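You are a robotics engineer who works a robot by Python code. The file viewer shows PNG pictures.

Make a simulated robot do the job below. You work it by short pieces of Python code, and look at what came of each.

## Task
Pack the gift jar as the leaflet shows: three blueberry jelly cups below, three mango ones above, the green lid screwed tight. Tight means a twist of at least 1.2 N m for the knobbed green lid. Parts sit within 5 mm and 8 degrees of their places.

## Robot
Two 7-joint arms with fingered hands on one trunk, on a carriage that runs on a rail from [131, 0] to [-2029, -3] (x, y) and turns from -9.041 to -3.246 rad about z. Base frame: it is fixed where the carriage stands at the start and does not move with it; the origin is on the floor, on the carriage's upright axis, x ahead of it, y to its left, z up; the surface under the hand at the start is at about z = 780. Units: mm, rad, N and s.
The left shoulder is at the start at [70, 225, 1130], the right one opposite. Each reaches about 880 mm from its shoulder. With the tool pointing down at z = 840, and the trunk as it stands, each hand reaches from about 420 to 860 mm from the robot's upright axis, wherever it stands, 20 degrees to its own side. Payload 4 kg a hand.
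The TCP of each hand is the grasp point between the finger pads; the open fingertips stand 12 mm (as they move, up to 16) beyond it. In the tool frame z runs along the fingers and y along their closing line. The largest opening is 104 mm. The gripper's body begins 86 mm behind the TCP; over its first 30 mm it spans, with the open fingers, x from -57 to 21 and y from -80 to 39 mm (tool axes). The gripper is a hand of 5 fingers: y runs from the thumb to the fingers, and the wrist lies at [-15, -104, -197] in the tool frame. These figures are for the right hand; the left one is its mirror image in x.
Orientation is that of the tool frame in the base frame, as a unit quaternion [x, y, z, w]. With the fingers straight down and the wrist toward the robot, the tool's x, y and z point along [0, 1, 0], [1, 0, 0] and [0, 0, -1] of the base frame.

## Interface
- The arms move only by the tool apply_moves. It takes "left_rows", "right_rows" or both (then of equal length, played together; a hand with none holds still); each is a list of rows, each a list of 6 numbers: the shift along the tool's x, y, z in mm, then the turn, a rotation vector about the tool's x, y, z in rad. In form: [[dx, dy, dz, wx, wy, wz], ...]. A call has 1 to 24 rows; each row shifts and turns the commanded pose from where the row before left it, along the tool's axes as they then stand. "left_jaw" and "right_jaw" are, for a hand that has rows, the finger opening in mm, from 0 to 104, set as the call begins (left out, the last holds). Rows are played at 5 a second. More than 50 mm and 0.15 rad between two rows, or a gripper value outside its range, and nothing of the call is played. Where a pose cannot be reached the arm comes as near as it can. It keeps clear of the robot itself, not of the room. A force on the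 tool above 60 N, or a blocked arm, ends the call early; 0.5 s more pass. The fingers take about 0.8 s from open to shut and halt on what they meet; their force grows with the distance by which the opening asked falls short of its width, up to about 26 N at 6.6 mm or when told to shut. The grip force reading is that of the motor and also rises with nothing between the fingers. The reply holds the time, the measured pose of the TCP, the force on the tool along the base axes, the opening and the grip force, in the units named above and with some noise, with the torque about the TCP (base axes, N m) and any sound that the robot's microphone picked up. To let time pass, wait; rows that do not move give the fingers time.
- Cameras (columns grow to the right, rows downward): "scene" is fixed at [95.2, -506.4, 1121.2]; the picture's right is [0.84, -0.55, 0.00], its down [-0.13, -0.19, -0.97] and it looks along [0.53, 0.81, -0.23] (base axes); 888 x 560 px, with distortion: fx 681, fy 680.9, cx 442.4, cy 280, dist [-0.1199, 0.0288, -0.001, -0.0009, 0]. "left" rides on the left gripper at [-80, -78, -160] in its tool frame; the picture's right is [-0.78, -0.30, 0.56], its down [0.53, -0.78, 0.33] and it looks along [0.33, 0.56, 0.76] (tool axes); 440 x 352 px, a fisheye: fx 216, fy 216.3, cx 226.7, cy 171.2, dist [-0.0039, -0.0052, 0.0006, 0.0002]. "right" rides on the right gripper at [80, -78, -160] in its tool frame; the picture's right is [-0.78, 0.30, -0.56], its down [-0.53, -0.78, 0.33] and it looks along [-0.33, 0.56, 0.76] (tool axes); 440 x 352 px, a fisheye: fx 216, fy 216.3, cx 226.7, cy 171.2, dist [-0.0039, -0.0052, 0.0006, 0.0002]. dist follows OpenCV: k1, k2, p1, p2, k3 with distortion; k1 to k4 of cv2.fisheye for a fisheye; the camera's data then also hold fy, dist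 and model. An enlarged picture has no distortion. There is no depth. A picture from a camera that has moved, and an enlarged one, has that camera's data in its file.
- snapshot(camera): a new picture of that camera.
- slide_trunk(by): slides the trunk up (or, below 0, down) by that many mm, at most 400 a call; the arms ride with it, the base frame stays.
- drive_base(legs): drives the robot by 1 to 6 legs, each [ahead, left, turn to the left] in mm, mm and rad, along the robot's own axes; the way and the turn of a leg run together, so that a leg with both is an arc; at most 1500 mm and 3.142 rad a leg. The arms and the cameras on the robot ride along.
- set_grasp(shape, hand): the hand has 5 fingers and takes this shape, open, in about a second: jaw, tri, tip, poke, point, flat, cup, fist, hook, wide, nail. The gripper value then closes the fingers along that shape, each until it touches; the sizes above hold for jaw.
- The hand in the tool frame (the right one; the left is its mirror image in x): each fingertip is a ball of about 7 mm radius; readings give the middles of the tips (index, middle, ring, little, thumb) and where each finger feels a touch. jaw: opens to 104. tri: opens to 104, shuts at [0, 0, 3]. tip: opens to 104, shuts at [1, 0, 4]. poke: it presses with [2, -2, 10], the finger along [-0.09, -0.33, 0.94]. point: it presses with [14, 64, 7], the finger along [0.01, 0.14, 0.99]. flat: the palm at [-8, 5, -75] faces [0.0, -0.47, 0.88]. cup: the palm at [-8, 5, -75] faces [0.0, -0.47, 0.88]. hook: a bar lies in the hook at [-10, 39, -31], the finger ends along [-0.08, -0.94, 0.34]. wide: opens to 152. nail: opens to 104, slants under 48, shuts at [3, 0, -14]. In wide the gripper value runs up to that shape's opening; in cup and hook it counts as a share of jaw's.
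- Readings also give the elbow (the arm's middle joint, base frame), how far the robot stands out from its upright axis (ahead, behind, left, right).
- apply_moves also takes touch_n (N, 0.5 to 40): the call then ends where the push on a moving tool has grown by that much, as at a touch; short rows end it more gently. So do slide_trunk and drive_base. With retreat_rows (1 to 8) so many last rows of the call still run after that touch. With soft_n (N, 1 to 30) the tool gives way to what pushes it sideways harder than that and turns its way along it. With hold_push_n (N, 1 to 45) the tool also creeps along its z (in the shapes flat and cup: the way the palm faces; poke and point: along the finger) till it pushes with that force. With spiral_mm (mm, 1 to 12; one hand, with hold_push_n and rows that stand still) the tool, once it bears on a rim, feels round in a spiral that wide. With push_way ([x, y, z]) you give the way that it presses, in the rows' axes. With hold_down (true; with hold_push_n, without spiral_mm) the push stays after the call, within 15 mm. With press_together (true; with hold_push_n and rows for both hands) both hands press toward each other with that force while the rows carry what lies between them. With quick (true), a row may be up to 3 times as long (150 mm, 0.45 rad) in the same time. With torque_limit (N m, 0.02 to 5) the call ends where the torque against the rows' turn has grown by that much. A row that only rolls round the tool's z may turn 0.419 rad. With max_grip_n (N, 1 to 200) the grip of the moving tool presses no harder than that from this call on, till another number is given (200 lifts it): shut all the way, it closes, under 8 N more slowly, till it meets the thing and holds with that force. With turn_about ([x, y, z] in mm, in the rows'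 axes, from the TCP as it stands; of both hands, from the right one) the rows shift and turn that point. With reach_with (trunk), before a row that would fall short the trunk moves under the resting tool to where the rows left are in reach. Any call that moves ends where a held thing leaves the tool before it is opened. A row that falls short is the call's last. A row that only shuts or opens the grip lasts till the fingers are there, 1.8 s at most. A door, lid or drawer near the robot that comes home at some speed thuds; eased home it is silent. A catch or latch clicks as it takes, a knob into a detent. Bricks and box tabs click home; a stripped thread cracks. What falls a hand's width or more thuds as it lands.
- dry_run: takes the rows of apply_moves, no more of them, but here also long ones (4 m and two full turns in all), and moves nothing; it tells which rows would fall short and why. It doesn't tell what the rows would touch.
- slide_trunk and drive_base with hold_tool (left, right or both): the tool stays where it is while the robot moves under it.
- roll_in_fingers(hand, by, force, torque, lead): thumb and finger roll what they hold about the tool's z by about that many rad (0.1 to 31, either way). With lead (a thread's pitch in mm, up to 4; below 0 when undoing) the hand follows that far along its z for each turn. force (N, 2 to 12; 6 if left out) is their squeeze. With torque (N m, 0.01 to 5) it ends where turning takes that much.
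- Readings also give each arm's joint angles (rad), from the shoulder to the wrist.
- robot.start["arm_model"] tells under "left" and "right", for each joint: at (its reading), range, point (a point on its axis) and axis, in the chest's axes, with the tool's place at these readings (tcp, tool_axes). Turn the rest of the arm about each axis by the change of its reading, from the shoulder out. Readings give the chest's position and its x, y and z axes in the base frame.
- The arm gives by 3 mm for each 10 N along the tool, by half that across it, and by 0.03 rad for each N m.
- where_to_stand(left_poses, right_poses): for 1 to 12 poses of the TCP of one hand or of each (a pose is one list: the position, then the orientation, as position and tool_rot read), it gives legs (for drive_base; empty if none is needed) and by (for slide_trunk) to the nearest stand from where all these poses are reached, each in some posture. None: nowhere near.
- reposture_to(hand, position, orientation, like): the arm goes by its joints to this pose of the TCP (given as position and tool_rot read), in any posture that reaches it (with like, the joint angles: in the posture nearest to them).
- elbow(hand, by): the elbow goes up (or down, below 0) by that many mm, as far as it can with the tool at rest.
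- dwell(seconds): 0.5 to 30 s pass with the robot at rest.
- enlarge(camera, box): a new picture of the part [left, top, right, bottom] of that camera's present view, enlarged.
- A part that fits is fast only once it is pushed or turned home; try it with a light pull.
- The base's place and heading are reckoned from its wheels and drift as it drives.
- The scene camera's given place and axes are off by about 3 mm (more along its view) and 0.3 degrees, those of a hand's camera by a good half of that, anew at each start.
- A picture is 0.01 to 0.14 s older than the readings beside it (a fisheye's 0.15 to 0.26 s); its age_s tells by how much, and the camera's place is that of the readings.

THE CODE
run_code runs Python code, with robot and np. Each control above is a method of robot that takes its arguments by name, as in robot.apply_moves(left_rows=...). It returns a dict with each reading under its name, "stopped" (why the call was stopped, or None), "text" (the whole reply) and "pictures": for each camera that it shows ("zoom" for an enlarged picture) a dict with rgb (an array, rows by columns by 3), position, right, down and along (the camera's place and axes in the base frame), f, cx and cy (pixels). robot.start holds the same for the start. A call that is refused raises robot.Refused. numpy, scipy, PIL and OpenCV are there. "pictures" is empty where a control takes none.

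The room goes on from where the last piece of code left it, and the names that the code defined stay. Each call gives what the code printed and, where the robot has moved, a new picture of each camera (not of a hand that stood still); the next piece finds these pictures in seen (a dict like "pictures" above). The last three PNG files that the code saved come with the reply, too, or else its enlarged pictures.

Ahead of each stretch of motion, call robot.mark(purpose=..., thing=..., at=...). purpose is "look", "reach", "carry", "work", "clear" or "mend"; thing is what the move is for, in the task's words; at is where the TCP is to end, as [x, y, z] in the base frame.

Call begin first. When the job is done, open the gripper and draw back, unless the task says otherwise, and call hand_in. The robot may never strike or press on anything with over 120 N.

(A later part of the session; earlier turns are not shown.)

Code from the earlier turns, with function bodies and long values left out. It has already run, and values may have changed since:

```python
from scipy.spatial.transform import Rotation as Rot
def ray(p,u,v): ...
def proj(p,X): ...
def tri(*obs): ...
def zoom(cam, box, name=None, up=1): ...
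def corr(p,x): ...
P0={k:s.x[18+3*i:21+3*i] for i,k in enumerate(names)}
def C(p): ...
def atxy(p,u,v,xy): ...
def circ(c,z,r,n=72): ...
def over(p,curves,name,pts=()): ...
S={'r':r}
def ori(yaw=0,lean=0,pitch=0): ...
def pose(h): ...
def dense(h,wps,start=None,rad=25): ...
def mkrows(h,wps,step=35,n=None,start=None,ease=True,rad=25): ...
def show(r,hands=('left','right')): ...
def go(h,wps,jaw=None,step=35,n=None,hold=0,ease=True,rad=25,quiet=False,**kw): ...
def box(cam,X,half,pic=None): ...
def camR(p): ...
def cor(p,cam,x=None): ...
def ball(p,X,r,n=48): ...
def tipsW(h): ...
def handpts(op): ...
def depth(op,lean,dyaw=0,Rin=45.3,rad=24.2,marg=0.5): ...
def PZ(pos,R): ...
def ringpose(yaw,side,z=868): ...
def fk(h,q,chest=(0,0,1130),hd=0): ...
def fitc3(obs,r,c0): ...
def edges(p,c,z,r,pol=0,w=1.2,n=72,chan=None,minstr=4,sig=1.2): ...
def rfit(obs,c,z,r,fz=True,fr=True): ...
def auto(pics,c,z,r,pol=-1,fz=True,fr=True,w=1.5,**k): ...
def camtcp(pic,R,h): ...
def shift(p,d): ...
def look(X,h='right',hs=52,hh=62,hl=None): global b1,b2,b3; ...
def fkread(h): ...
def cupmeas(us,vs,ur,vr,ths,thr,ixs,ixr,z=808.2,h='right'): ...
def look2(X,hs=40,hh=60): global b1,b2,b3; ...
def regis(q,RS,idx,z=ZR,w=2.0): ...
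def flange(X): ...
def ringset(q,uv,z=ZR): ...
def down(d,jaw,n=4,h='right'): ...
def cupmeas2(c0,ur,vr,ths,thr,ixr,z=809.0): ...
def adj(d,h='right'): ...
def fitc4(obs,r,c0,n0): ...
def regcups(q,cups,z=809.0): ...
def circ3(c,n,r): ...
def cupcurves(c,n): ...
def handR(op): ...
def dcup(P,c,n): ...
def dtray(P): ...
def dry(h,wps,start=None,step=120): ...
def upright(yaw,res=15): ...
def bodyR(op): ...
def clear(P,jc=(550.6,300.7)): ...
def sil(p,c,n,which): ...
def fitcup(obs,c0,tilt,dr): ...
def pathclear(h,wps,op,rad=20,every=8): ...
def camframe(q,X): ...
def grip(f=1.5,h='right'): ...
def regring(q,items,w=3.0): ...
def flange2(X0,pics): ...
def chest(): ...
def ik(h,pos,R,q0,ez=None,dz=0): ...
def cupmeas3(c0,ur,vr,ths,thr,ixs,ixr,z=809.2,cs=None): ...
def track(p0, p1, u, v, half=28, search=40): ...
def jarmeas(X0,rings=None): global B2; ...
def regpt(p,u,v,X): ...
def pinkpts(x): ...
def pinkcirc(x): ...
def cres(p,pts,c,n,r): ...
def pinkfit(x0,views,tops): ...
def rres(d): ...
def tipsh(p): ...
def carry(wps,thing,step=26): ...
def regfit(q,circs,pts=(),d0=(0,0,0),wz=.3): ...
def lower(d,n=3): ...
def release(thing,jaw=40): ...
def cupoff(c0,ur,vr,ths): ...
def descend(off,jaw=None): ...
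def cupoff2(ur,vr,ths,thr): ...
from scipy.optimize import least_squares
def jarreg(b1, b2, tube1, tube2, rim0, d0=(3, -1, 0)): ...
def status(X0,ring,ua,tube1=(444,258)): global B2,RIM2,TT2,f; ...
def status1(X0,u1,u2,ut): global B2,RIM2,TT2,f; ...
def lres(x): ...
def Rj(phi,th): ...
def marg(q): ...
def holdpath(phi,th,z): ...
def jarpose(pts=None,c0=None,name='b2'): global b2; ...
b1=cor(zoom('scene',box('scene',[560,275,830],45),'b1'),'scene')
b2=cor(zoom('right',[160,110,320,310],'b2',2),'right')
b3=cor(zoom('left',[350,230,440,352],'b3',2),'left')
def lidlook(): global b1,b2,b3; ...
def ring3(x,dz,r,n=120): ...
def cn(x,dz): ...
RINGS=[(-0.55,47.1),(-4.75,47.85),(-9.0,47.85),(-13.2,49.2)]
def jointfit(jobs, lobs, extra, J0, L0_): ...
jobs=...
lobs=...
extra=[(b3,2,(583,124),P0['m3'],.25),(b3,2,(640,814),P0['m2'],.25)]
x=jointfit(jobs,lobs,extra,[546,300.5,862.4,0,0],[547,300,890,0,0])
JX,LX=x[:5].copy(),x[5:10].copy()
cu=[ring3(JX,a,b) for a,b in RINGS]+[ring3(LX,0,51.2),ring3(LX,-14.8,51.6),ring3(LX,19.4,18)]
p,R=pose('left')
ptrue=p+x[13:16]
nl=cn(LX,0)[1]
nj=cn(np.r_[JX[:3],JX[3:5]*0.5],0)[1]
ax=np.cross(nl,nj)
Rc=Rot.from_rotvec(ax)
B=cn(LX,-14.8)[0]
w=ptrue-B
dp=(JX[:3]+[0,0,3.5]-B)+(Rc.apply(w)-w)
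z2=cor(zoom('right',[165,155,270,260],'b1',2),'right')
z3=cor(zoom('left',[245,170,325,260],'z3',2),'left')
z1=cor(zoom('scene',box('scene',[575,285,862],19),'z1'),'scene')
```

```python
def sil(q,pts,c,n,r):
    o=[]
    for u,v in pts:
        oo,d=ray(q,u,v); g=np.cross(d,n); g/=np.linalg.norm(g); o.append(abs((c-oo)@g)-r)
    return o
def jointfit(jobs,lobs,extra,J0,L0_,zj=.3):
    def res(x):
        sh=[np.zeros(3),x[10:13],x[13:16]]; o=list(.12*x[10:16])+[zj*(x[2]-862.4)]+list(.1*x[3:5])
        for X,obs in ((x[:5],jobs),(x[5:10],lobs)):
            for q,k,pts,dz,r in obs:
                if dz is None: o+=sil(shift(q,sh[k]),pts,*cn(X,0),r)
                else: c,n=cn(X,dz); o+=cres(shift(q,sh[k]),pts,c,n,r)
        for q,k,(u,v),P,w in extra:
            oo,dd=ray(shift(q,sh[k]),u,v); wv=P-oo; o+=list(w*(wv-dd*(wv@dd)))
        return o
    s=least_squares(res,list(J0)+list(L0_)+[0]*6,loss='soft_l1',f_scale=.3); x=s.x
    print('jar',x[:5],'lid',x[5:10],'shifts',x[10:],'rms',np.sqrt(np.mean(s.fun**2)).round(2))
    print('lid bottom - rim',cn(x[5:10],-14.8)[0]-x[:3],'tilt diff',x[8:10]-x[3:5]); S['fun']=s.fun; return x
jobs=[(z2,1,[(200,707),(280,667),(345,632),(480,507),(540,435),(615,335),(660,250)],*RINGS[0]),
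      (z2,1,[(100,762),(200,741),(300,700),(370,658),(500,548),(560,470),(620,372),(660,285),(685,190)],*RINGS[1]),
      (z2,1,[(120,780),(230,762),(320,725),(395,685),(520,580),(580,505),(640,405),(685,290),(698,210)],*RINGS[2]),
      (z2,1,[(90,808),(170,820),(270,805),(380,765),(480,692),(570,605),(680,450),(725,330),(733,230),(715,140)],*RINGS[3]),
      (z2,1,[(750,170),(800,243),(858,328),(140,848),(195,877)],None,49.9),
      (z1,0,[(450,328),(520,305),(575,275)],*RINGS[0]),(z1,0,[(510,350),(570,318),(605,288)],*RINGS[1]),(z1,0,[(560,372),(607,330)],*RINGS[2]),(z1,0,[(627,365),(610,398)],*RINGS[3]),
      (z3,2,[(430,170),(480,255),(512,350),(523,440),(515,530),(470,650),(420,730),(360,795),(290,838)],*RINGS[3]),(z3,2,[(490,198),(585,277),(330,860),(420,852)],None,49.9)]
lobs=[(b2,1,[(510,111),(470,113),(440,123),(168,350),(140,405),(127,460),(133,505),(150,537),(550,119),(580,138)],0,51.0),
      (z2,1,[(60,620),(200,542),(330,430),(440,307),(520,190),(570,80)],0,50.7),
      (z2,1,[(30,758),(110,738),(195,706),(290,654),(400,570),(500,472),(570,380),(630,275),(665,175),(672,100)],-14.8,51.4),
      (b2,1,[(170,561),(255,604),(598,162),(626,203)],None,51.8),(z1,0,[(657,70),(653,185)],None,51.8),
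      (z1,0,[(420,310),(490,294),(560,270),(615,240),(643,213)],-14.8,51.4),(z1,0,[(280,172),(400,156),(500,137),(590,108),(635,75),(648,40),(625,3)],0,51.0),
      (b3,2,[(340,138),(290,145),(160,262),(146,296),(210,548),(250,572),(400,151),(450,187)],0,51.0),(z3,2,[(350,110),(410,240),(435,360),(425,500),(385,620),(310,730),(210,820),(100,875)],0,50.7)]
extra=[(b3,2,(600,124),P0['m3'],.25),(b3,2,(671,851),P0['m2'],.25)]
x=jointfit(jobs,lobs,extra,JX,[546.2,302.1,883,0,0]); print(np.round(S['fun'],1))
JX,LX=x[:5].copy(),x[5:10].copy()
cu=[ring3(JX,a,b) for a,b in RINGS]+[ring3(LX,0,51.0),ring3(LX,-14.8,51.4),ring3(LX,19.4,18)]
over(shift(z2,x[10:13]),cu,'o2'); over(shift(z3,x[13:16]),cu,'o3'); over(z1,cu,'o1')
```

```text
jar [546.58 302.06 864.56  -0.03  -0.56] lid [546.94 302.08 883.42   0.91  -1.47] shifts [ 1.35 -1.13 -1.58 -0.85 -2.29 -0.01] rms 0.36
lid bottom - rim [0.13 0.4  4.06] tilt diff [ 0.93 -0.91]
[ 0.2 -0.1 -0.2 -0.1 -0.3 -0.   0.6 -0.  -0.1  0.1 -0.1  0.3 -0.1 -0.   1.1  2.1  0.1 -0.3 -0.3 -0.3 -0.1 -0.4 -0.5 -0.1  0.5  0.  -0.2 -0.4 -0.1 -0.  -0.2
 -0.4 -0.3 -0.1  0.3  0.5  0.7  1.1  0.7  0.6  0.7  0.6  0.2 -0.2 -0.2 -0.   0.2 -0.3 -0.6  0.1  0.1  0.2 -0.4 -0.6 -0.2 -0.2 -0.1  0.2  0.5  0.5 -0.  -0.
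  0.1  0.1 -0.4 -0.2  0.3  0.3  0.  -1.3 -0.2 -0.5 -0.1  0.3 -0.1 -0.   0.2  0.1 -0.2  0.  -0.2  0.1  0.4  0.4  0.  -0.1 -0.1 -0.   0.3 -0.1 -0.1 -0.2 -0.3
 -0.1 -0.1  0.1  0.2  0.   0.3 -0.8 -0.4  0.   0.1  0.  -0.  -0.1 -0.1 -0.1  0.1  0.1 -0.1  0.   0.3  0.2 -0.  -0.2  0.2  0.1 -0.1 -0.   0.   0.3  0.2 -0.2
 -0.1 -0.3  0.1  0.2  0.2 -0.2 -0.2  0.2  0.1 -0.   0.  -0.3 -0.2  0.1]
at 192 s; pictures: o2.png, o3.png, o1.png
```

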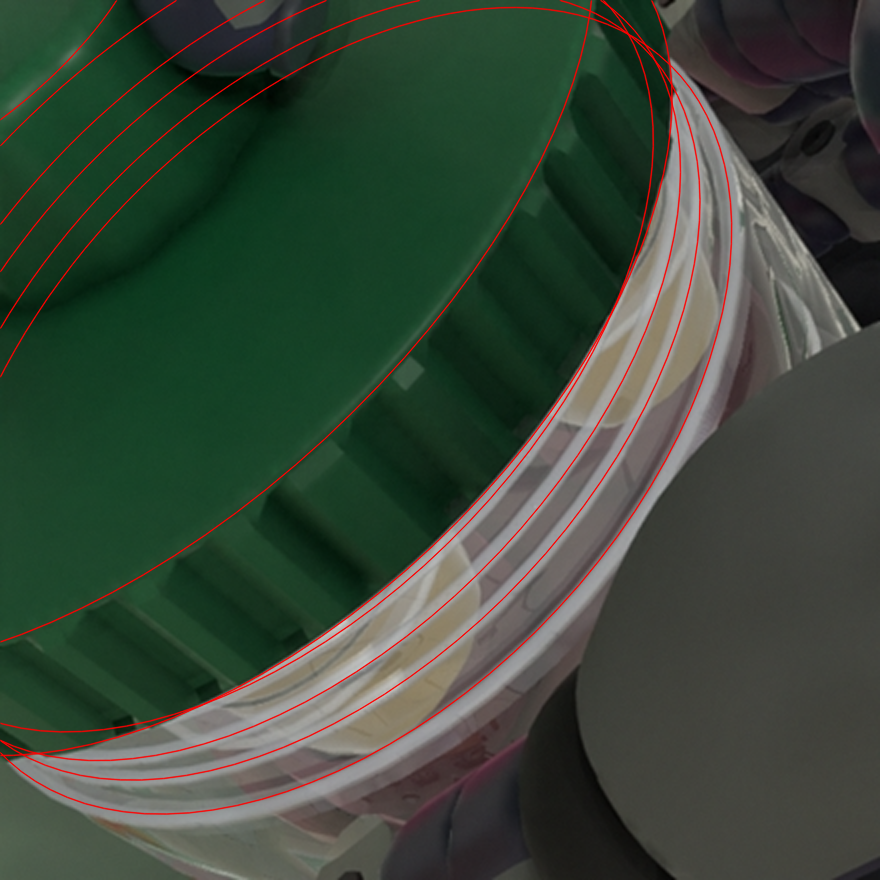

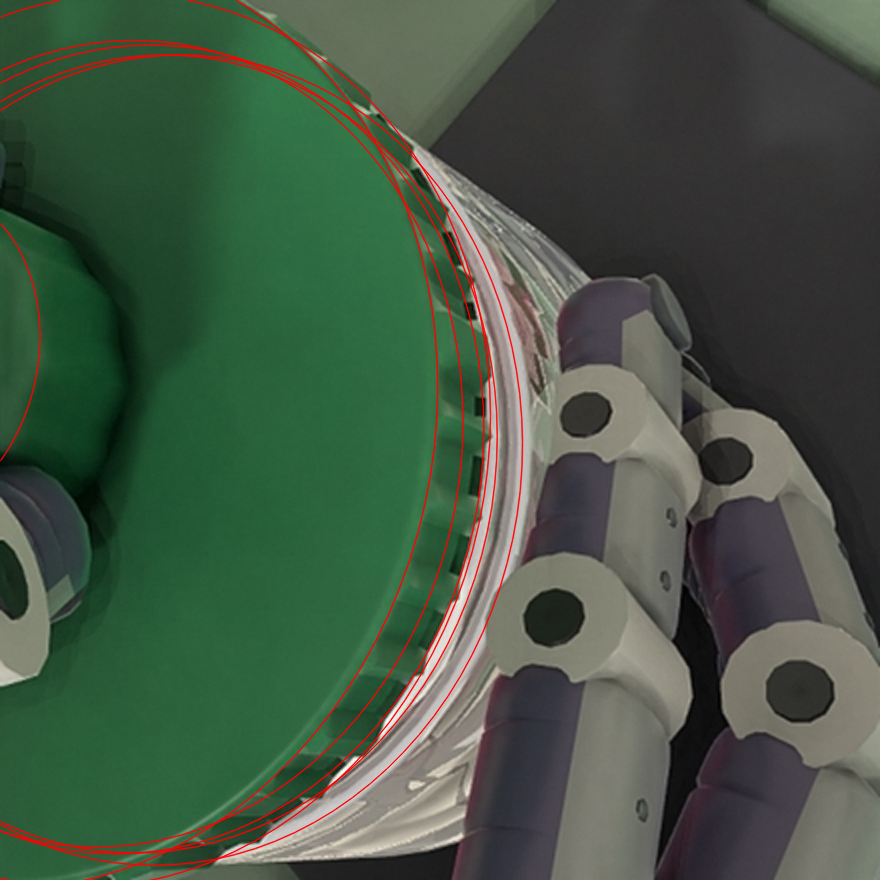

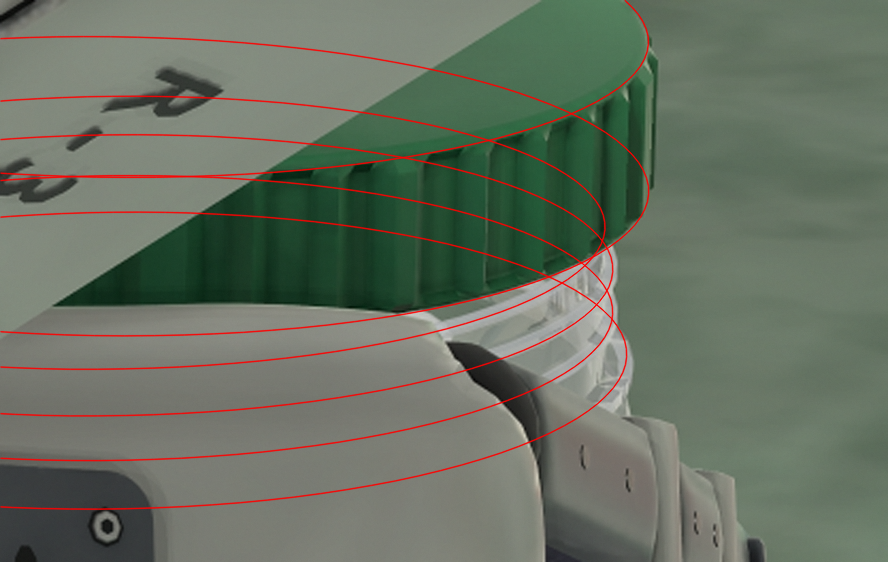

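```python
p,R=pose('left')
ax=np.cross(cn(LX,0)[1],cn(JX,0)[1])*0.8; w=np.array([0,0,32.]); print(np.degrees(ax))
d0=np.array([-0.1,-0.3,-2.0])+(Rot.from_rotvec(ax).apply(w)-w)
R1=Rot.from_rotvec(ax)*R
rows=[[float(v) for v in np.r_[R.inv().apply(d0),R.inv().apply(ax)]]]+[[float(v) for v in R1.inv().apply([0,0,-2.0])]+[0,0,0]]*8+[[0.]*6]*3
r=robot.apply_moves(left_rows=rows,touch_n=4); S['r']=r; show(r,('left','right')); print([l for l in r['text'].split('\n') if 'sound' in l or 'hear' in l or 'stop' in l])
lidlook()
```

```text
[-0.73 -0.75 -0.01]
t 194.5 stopped stopped in row 9 (left hand): the force on the tool changed by as much as was asked; the commanded pose now lies on the row's line, as far along as the tool got
left [547.8, 302.6, 886.6] [0.169, 0.985, 0.008, -0.01] F [0.8, 1.0, 0.9] M [-0.04, 0.0, 0.06] gap 24.8 grip 25.2
   tips [-8.8, 18.3, 3.5] [-0.3, -21.9, 3.0] q [1.782, 0.63, -1.948, 2.089, 1.183, -1.784, 2.426] elbow [365.9, 482.3, 1179.4]
right [544.1, 295.6, 824.6] [0.727, 0.408, 0.481, -0.27] F [-0.2, 0.3, 0.3] M [0.01, 0.07, -0.07] gap 101.4 grip 25.9
   tips [6.6, 53.7, 4.2] [-1.3, -57.9, 2.5] q [1.449, -0.307, -2.236, 1.679, -2.855, 1.717, 0.459] elbow [523.3, -12.6, 1071.8]
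   left_touch [[-7.3, 15.2, 4.5], [6.6, 16.0, 4.1], None, None, [-0.5, -18.1, 2.5]]
   right_touch [[8.9, 43.1, -16.8], [-10.7, 44.9, 5.6], [-28.7, 43.4, 1.8], None, [1.9, -46.5, -16.5]]
   left joints allow a turn about the tool's z of [5.061, -0.698]
   stopped in row 9 (left hand) the force on the tool changed by as much as was asked; the commanded pose now lies on the row's line, as far along as the tool got
["stopped in row 9 (left hand): the force on the tool changed by as much as was asked; the commanded pose now lies on the row's line, as far along as the tool got"]
at 194 s; pictures: scene, left, b1.png, b2.png, b3.png
```

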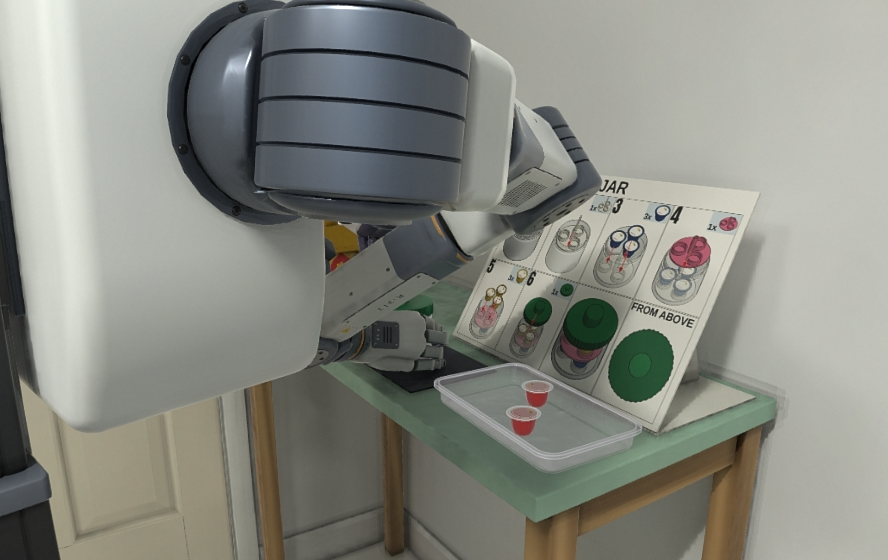

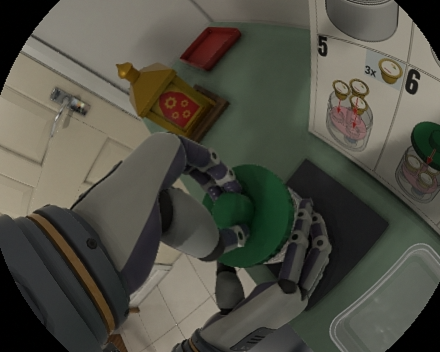

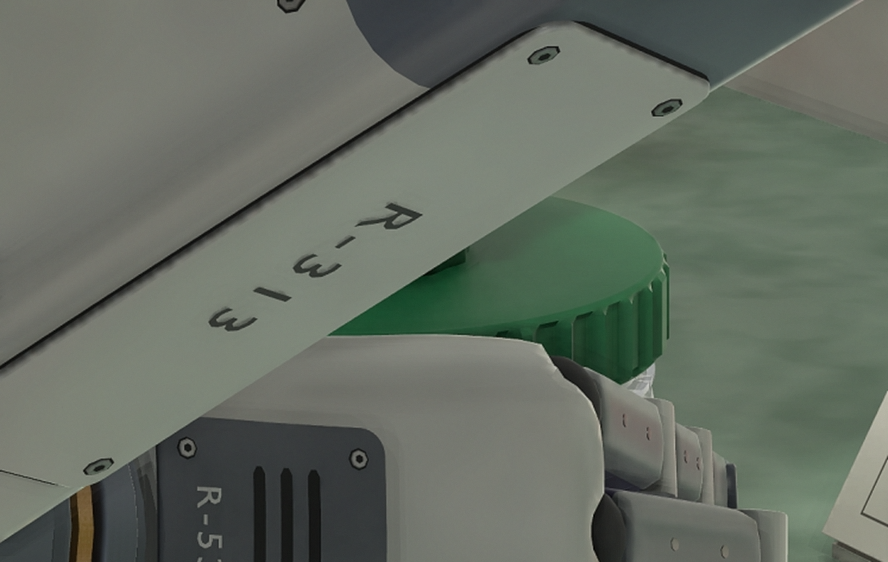

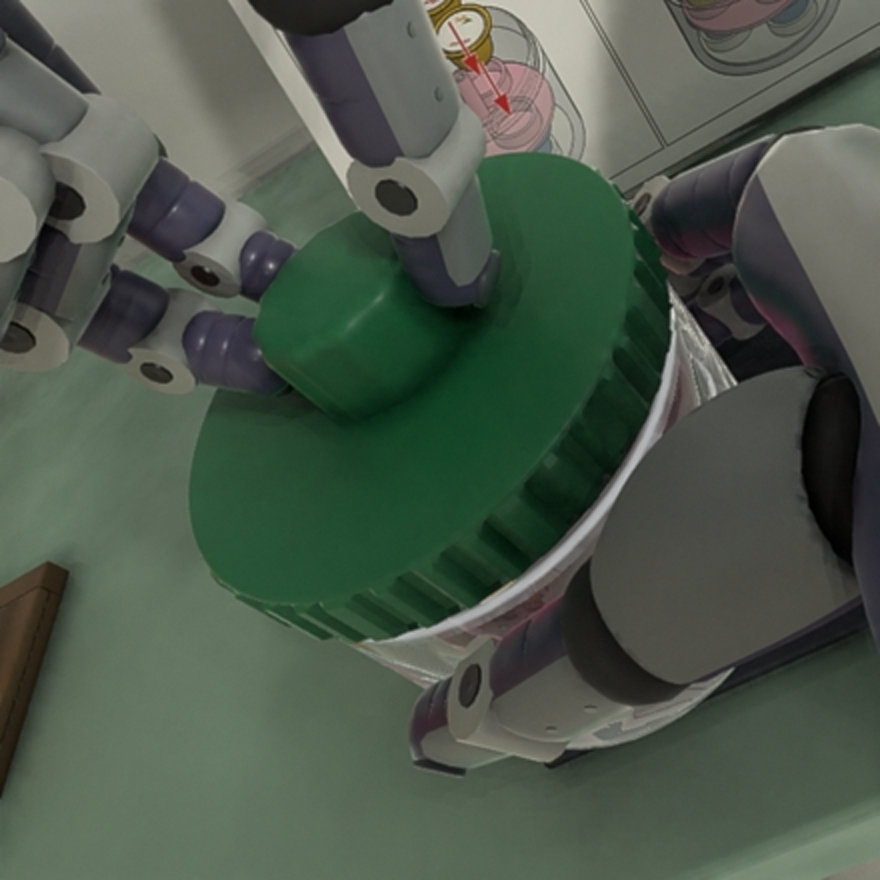

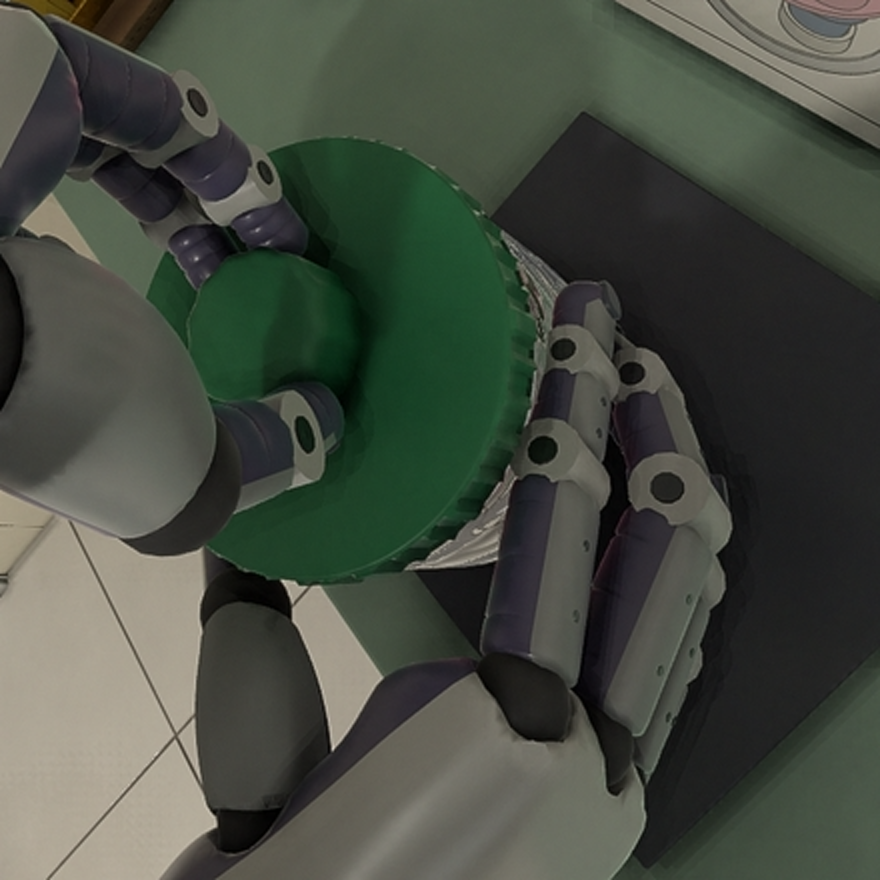

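```python
p,R=pose('left')
AX=R.inv().apply(-cn(JX,0)[1]); print(AX)
robot.mark(purpose='work',thing='knobbed green lid',at=[float(p[0]),float(p[1]),float(p[2]-3)])
def yawof(h='left'):
    y=pose(h)[1].apply([0,1,0]); return float(np.degrees(np.arctan2(y[1],y[0])))
def turn(steps,tl,push=6,about=(0.3,-0.4,4.0),ax=None,**kw):
    ax=AX if ax is None else ax
    rows=[[0.,0.,0.]+[float(v) for v in ax*a] for a in steps]
    if push: kw.update(hold_push_n=push,push_way=[float(v) for v in ax])
    r=robot.apply_moves(left_rows=rows,turn_about=[float(v) for v in about],torque_limit=tl,**kw); S['r']=r; show(r,('left','right')); print('yaw',yawof())
    print([l for l in r['text'].split('\n') if not any(l.startswith(k) for k in ('left','right','time','chest','robot','stands','trunk'))]); return r
r=turn([0.06,0.11]+[0.14]*22,0.6)
lidlook()
```

```text
[-0.02 -0.    1.  ]
t 199.8 stopped None
left [545.9, 303.1, 885.8] [0.975, -0.224, 0.008, 0.0] F [-2.4, 3.2, 3.6] M [-0.03, 0.01, 0.12] gap 23.0 grip 26.3
   tips [-8.8, 18.3, 3.5] [-1.3, -22.3, 3.2] q [1.614, 0.843, -1.761, 1.59, 2.25, -1.401, -1.634] elbow [317.4, 525.2, 1131.8]
right [544.1, 293.2, 826.0] [0.727, 0.409, 0.483, -0.269] F [2.5, -2.7, -0.6] M [0.06, 0.04, -0.09] gap 101.0 grip 26.1
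   tips [5.9, 54.4, 4.0] [-1.6, -56.0, 2.0] q [1.449, -0.307, -2.236, 1.679, -2.855, 1.721, 0.459] elbow [523.3, -12.6, 1071.8]
   left_touch [[-6.5, 15.4, 3.7], [6.8, 16.0, 3.8], None, None, [-0.9, -18.4, 3.0]]
   right_touch [[7.4, 43.1, -17.3], [-10.8, 46.0, 6.6], [-28.1, 43.3, 2.0], None, [-0.1, -49.1, -3.3]]
   left joints allow a turn about the tool's z of [1.92, -4.014]
yaw -115.87602219165085
[]
at 200 s; pictures: scene, left, b1.png, b2.png, b3.png
```

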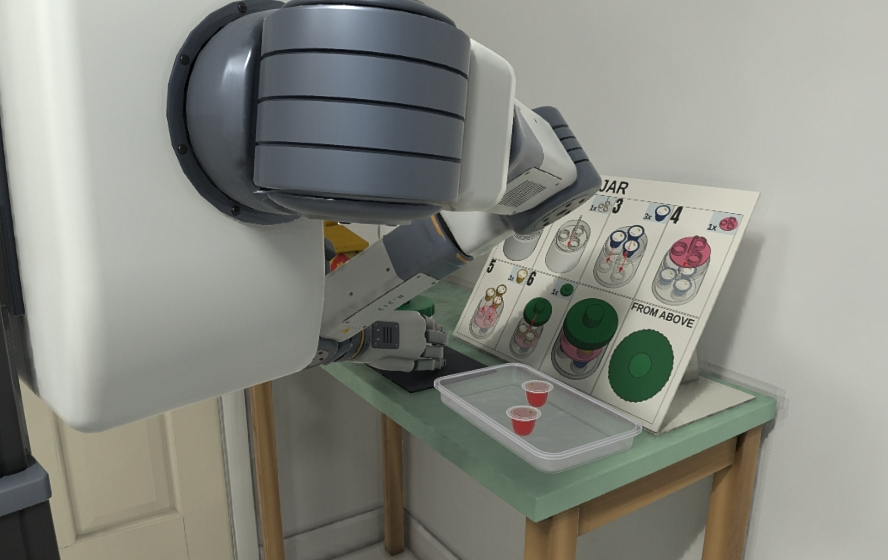

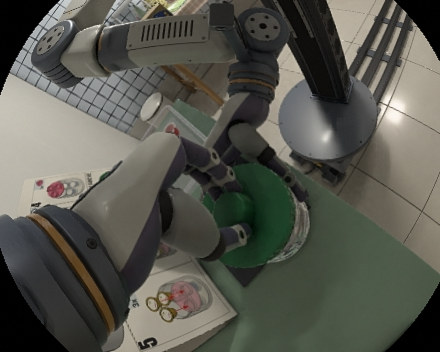

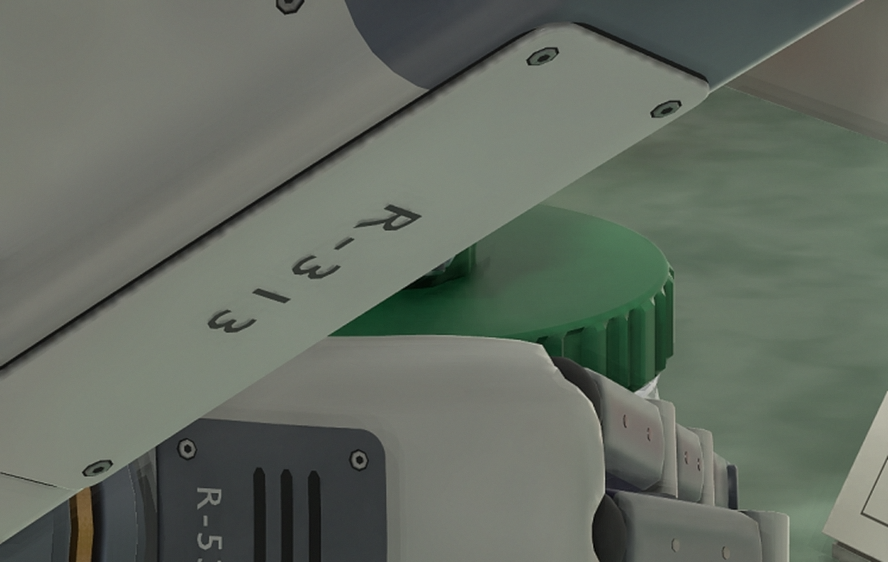

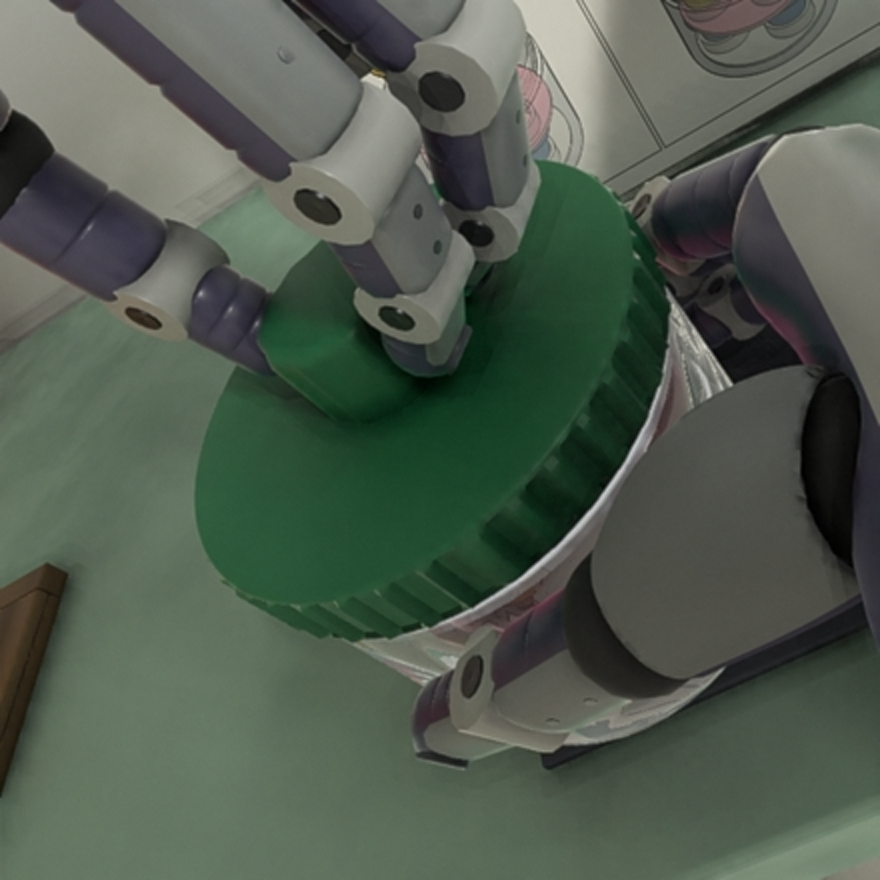

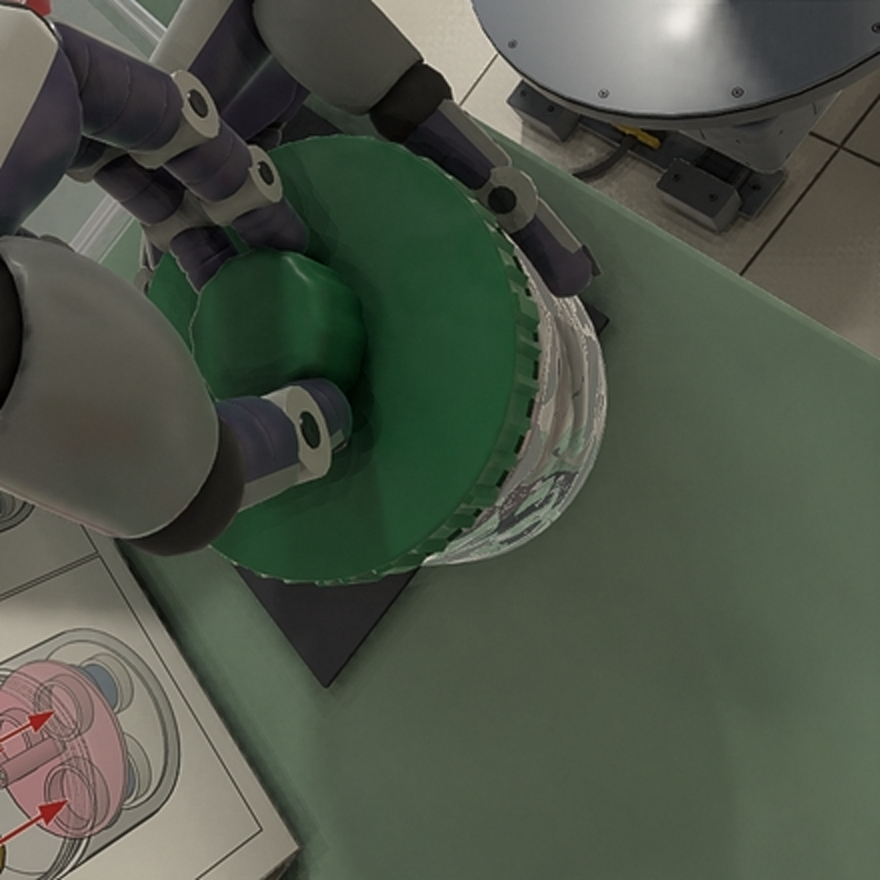

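```python
p,R=pose('left')
rel=R.inv().apply([-0.6,0.8,0])
rows=[[float(v) for v in np.r_[rel*w,AX*a]] for w,a in [(.5,.08),(.5,.13)]+[(0,.13)]*10+[(0,.07)]]
r=robot.apply_moves(left_rows=rows,turn_about=[0.3,-0.4,4.0],torque_limit=0.55,hold_push_n=6,push_way=[float(v) for v in AX]); S['r']=r; show(r,('left','right')); print('yaw',yawof())
print([l for l in r['text'].split('\n') if not any(l.startswith(k) for k in ('left','right','time','chest','robot','stands','trunk'))])
lidlook()
```

```text
t 203.7 stopped stopped in row 13 (left hand): the torque grew by the amount asked; the commanded pose is now the measured one
left [545.9, 303.6, 884.2] [-0.542, 0.84, -0.003, -0.008] F [0.6, 0.2, 1.6] M [-0.06, -0.01, 0.55] gap 23.3 grip 25.8
   tips [-8.4, 18.7, 4.2] [-7.3, -21.4, 1.5] q [1.59, 0.529, -1.728, 1.546, 1.84, -2.026, -2.756] elbow [396.8, 455.7, 1126.1]
right [544.1, 293.3, 825.8] [0.733, 0.398, 0.487, -0.26] F [-0.2, -0.2, 0.1] M [-0.03, -0.03, -0.54] gap 94.7 grip 26.0
   tips [4.5, 52.8, 5.0] [-0.4, -56.2, 3.0] q [1.436, -0.321, -2.227, 1.662, -2.838, 1.747, 0.456] elbow [519.1, -8.6, 1068.2]
   left_touch [[-6.3, 15.5, 4.2], [7.5, 14.3, 5.1], None, None, [-6.8, -17.6, 3.1]]
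   right_touch [[6.5, 42.4, -17.5], [-11.1, 45.6, 5.9], [-27.3, 43.5, 2.4], None, [2.1, -49.1, -7.1]]
   left joints allow a turn about the tool's z of [0.175, -5.585]
   stopped in row 13 (left hand) the torque grew by the amount asked; the commanded pose is now the measured one
yaw 155.66155899166858
['stopped in row 13 (left hand): the torque grew by the amount asked; the commanded pose is now the measured one']
at 204 s; pictures: scene, right, left, b1.png, b2.png, b3.png
```

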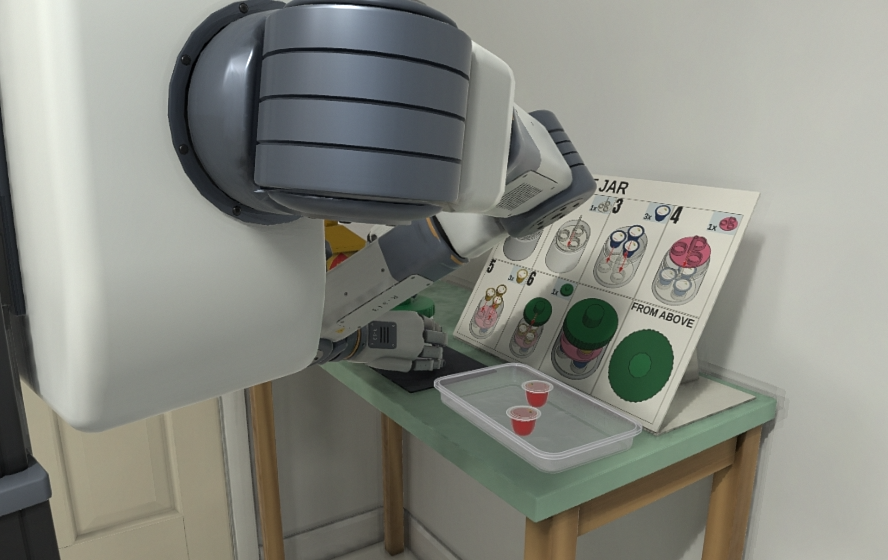

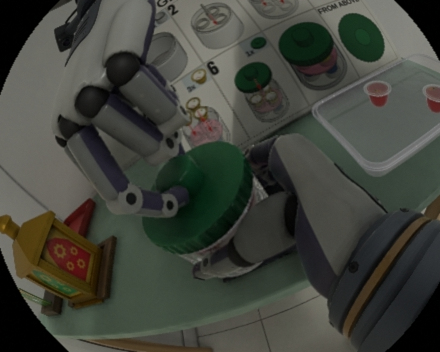

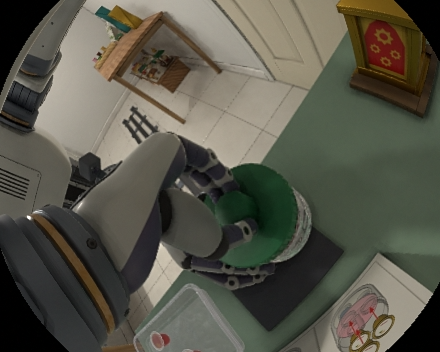

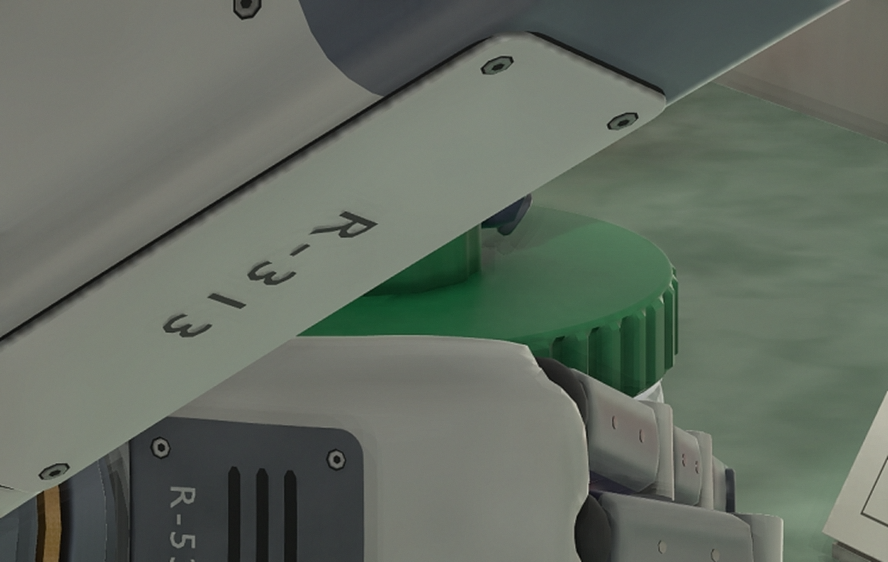

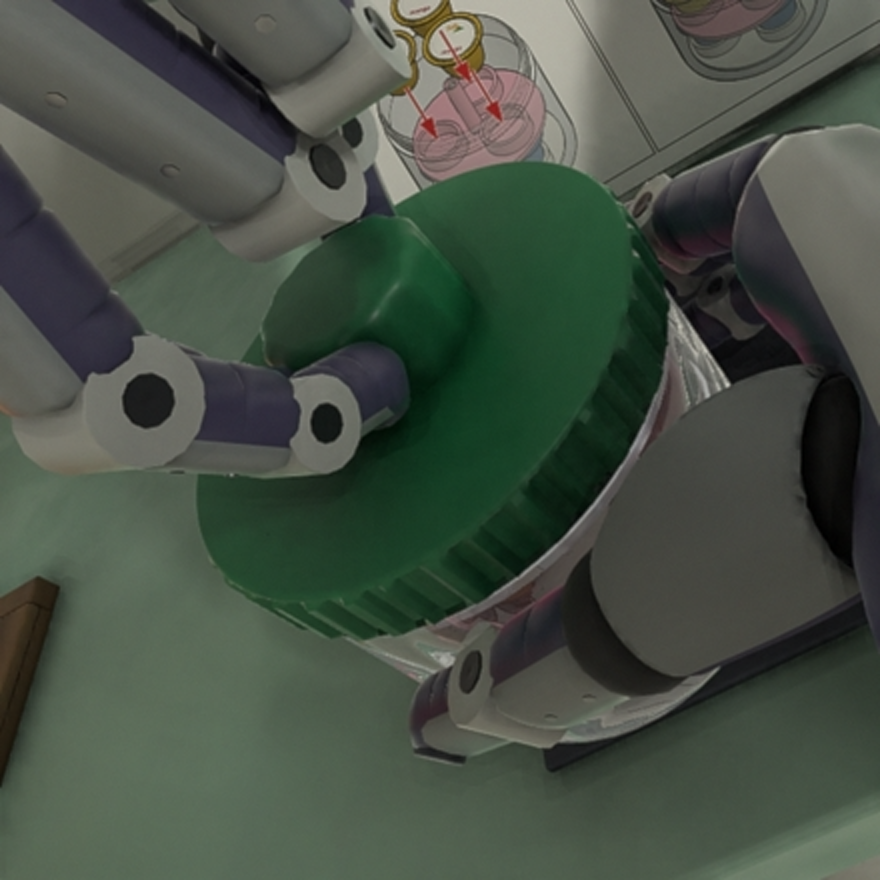

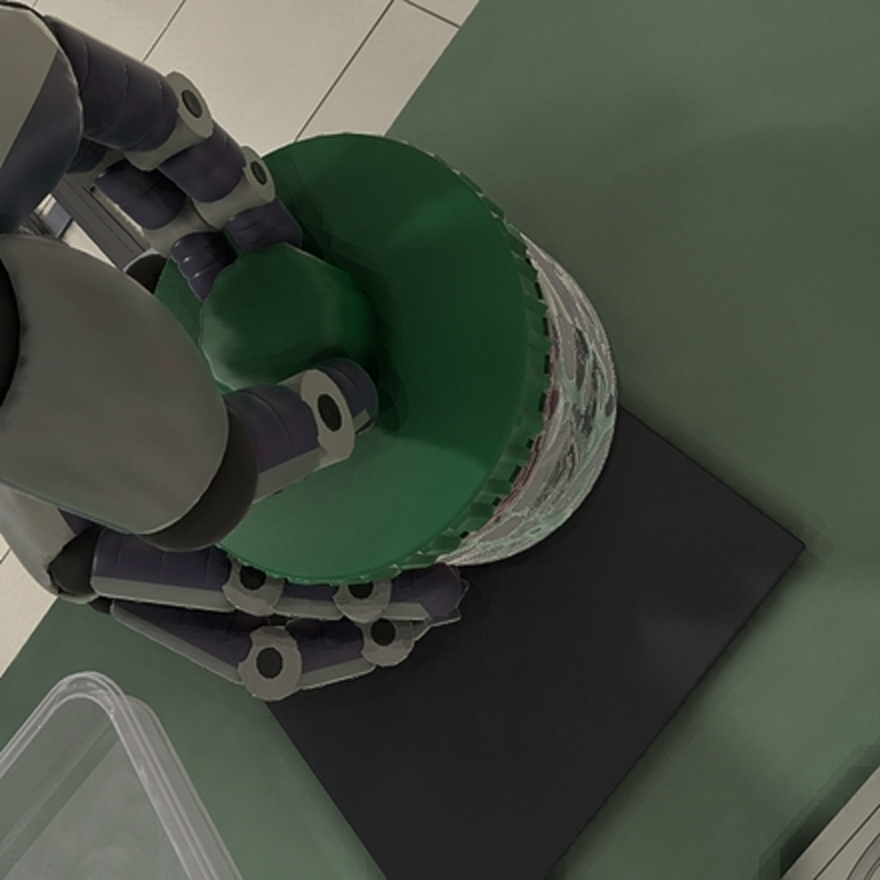

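```python
pr,Rr=pose('right')
def ontool(q,u,v,xt):
    o,d=ray(q,u,v); n=Rr.apply([1,0,0]); X=o+d*((pr+n*xt-o)@n)/(d@n); return X
print(tri((b3,362,592),(b2,642,205)))
Jc=np.array([546.3,301.5])
def polar(X): return (round(float(np.linalg.norm(X[:2]-Jc)),1),round(float(np.degrees(np.arctan2(*(X[:2]-Jc)[::-1]))),1),round(float(X[2]),1))
for nm,q,u,v,xt in (('ix dip',b3,362,592,13.5),('ix pip',b3,252,580,14.5),('ix mcp',b3,75,565,7),('ix tip',b3,440,590,5),('th ip',b2,470,668,8),('th mcp',b2,628,622,0),('thenar',b2,715,520,2)):
    X=ontool(q,u,v,xt); print(nm,Rr.inv().apply(X-pr).round(1),polar(X))
p,R=pose('left'); print(p)
```

```text
(array([583.82, 256.29, 837.78]), [7.57, 7.57])
ix dip [13.5 48.5 -7.2] (51.9, -43.7, 841.4)
ix pip [ 14.5  41.2 -32.4] (54.3, -69.6, 852.1)
ix mcp [  7.   28.5 -79.4] (84.2, -101.8, 863.4)
ix tip [ 5.  50.9 10.4] (53.7, -29.6, 826.7)
th ip [  8.  -49.9 -13.7] (50.5, 167.1, 838.2)
th mcp [ -0.  -39.7 -44.5] (61.6, -160.4, 842.9)
thenar [  2.  -26.  -62.4] (68.9, -143.2, 851.9)
[545.9 303.6 884.2]
at 204 s; pictures: none, as the robot has not moved
```

```python
p,R=pose('left')
y1=-204.3; yE=-10
C=np.array([546.3,302.6,0])
H=np.array([C[0]+0.3,C[1]-1.5,912.])
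# rise and level, then roll back about the tool's own axis
rows=[[0.]*6]*2
Ra=ori(y1+3,0,0); Rb=ori(y1+10,0,0)
pa=p+[0,0,9]; pb=np.array([H[0],H[1],905.])
def row(p0,R0,p1,R1): return [float(v) for v in np.r_[R0.inv().apply(p1-p0),(R0.inv()*R1).as_rotvec()]]
Ra=ori(y1,0,0); Rb=ori(y1+7,0,0)
rows+=[row(p,R,pa,Ra),row(pa,Ra,pb,Rb)]
tot=np.radians(yE-(y1+7)); w=np.array([.7]+[1]*10+[.7,.35]); w=w/w.sum()
rows+=[[0,0,(-7. if i==0 else 0.),0,0,float(-tot*a)] for i,a in enumerate(w)]+[[0.]*6]
print(len(rows),tot*w.max()); t=robot.dry_run(left_rows=rows)['text']; print(t[:200])
if 'every row is in reach' in t:
    robot.mark(purpose='reach',thing='rim of the knobbed green lid',at=[float(H[0]),float(H[1]),866.])
    r=robot.apply_moves(left_rows=rows,left_jaw=52); S['r']=r; show(r,('left','right')); print(yawof())
    if not r['stopped']:
        r=robot.set_grasp(shape='wide',hand='left'); S['r']=r; print(r['left_fingertips'])
    lidlook(); b3=cor(zoom('left',[150,95,390,335],'b3',2),'left')
```

```text
18 0.27821290970088336
every row is in reach
left fingertips at the last pose, as now bent (base frame): [[564.0, 290.0, 907.0], [566.0, 307.0, 907.0], [548.0, 326.0, 977.0], [548.0, 339.0, 982.0], [524.0, 298.0, 909.0]]
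Traceback (most recent call last):
  File "code197", line 17, in <module>
    r=robot.apply_moves(left_rows=rows,left_jaw=52); S['r']=r; show(r,('left','right')); print(yawof())
Refused: row 5 steps farther than a row can; nothing moved
at 204 s; pictures: scene
```

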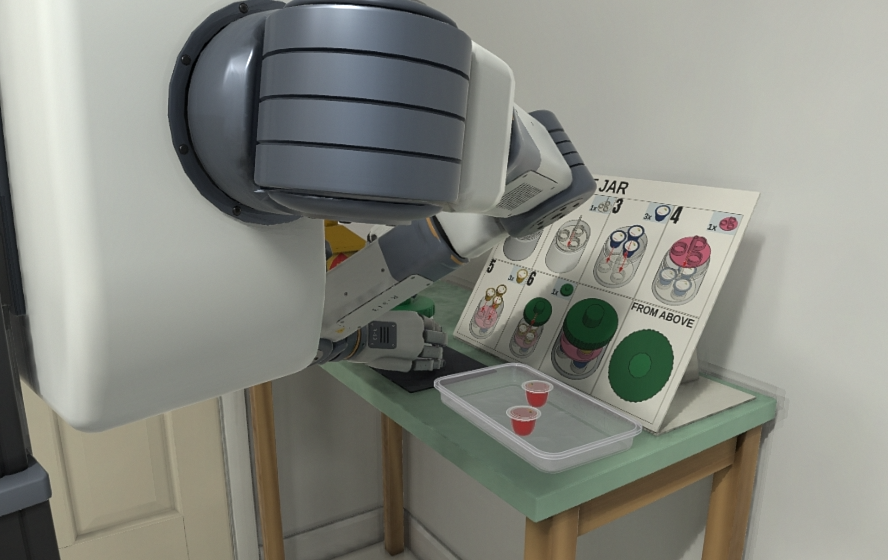

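```python
pa=p+[0,0,11]; pb=np.array([H[0],H[1],910.])
rows=[[0.]*6]*2+[row(p,R,pa,Ra),row(pa,Ra,pb,Rb)]+[[0,0,0,0,0,float(-tot*a)] for a in w]+[[0.]*6]
r=robot.apply_moves(left_rows=rows,left_jaw=52); S['r']=r; show(r,('left','right')); print(yawof())
if not r['stopped']:
    r=robot.set_grasp(shape='wide',hand='left'); S['r']=r; print(r['left_fingertips'])
lidlook(); b3=cor(zoom('left',[150,95,390,335],'b3',2),'left')
```

```text
t 208.6 stopped None
left [548.0, 301.9, 909.2] [0.772, 0.636, -0.002, -0.001] F [0.4, -0.9, -0.1] M [-0.03, -0.02, 0.03] gap 52.2 grip 0.0
   tips [-8.4, 32.6, 4.7] [0.1, -33.4, 3.1] q [1.861, 1.107, -1.976, 2.232, 1.094, -0.908, 0.881] elbow [228.5, 562.5, 1167.9]
right [545.5, 294.1, 826.1] [0.729, 0.403, 0.485, -0.266] F [0.2, 0.4, -1.4] M [0.06, 0.06, -0.05] gap 94.7 grip 25.3
   tips [5.9, 53.0, 5.0] [-1.6, -55.3, 3.5] q [1.438, -0.316, -2.234, 1.665, -2.848, 1.73, 0.459] elbow [521.6, -10.4, 1072.9]
   right_touch [[7.9, 42.9, -15.7], [-10.2, 45.5, 6.3], [-27.5, 43.8, 3.0], None, [0.6, -49.3, -6.1]]
   left joints allow a turn about the tool's z of [3.665, -2.094]
-11.034484431098639
[[-5.9, 82.0, -14.4], [10.8, 80.4, -10.6], [29.3, 75.8, -11.6], [45.1, 71.2, -28.4], [0.5, -83.4, -13.4]]
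at 210 s; pictures: scene, left, b1.png, b2.png, b3.png
```

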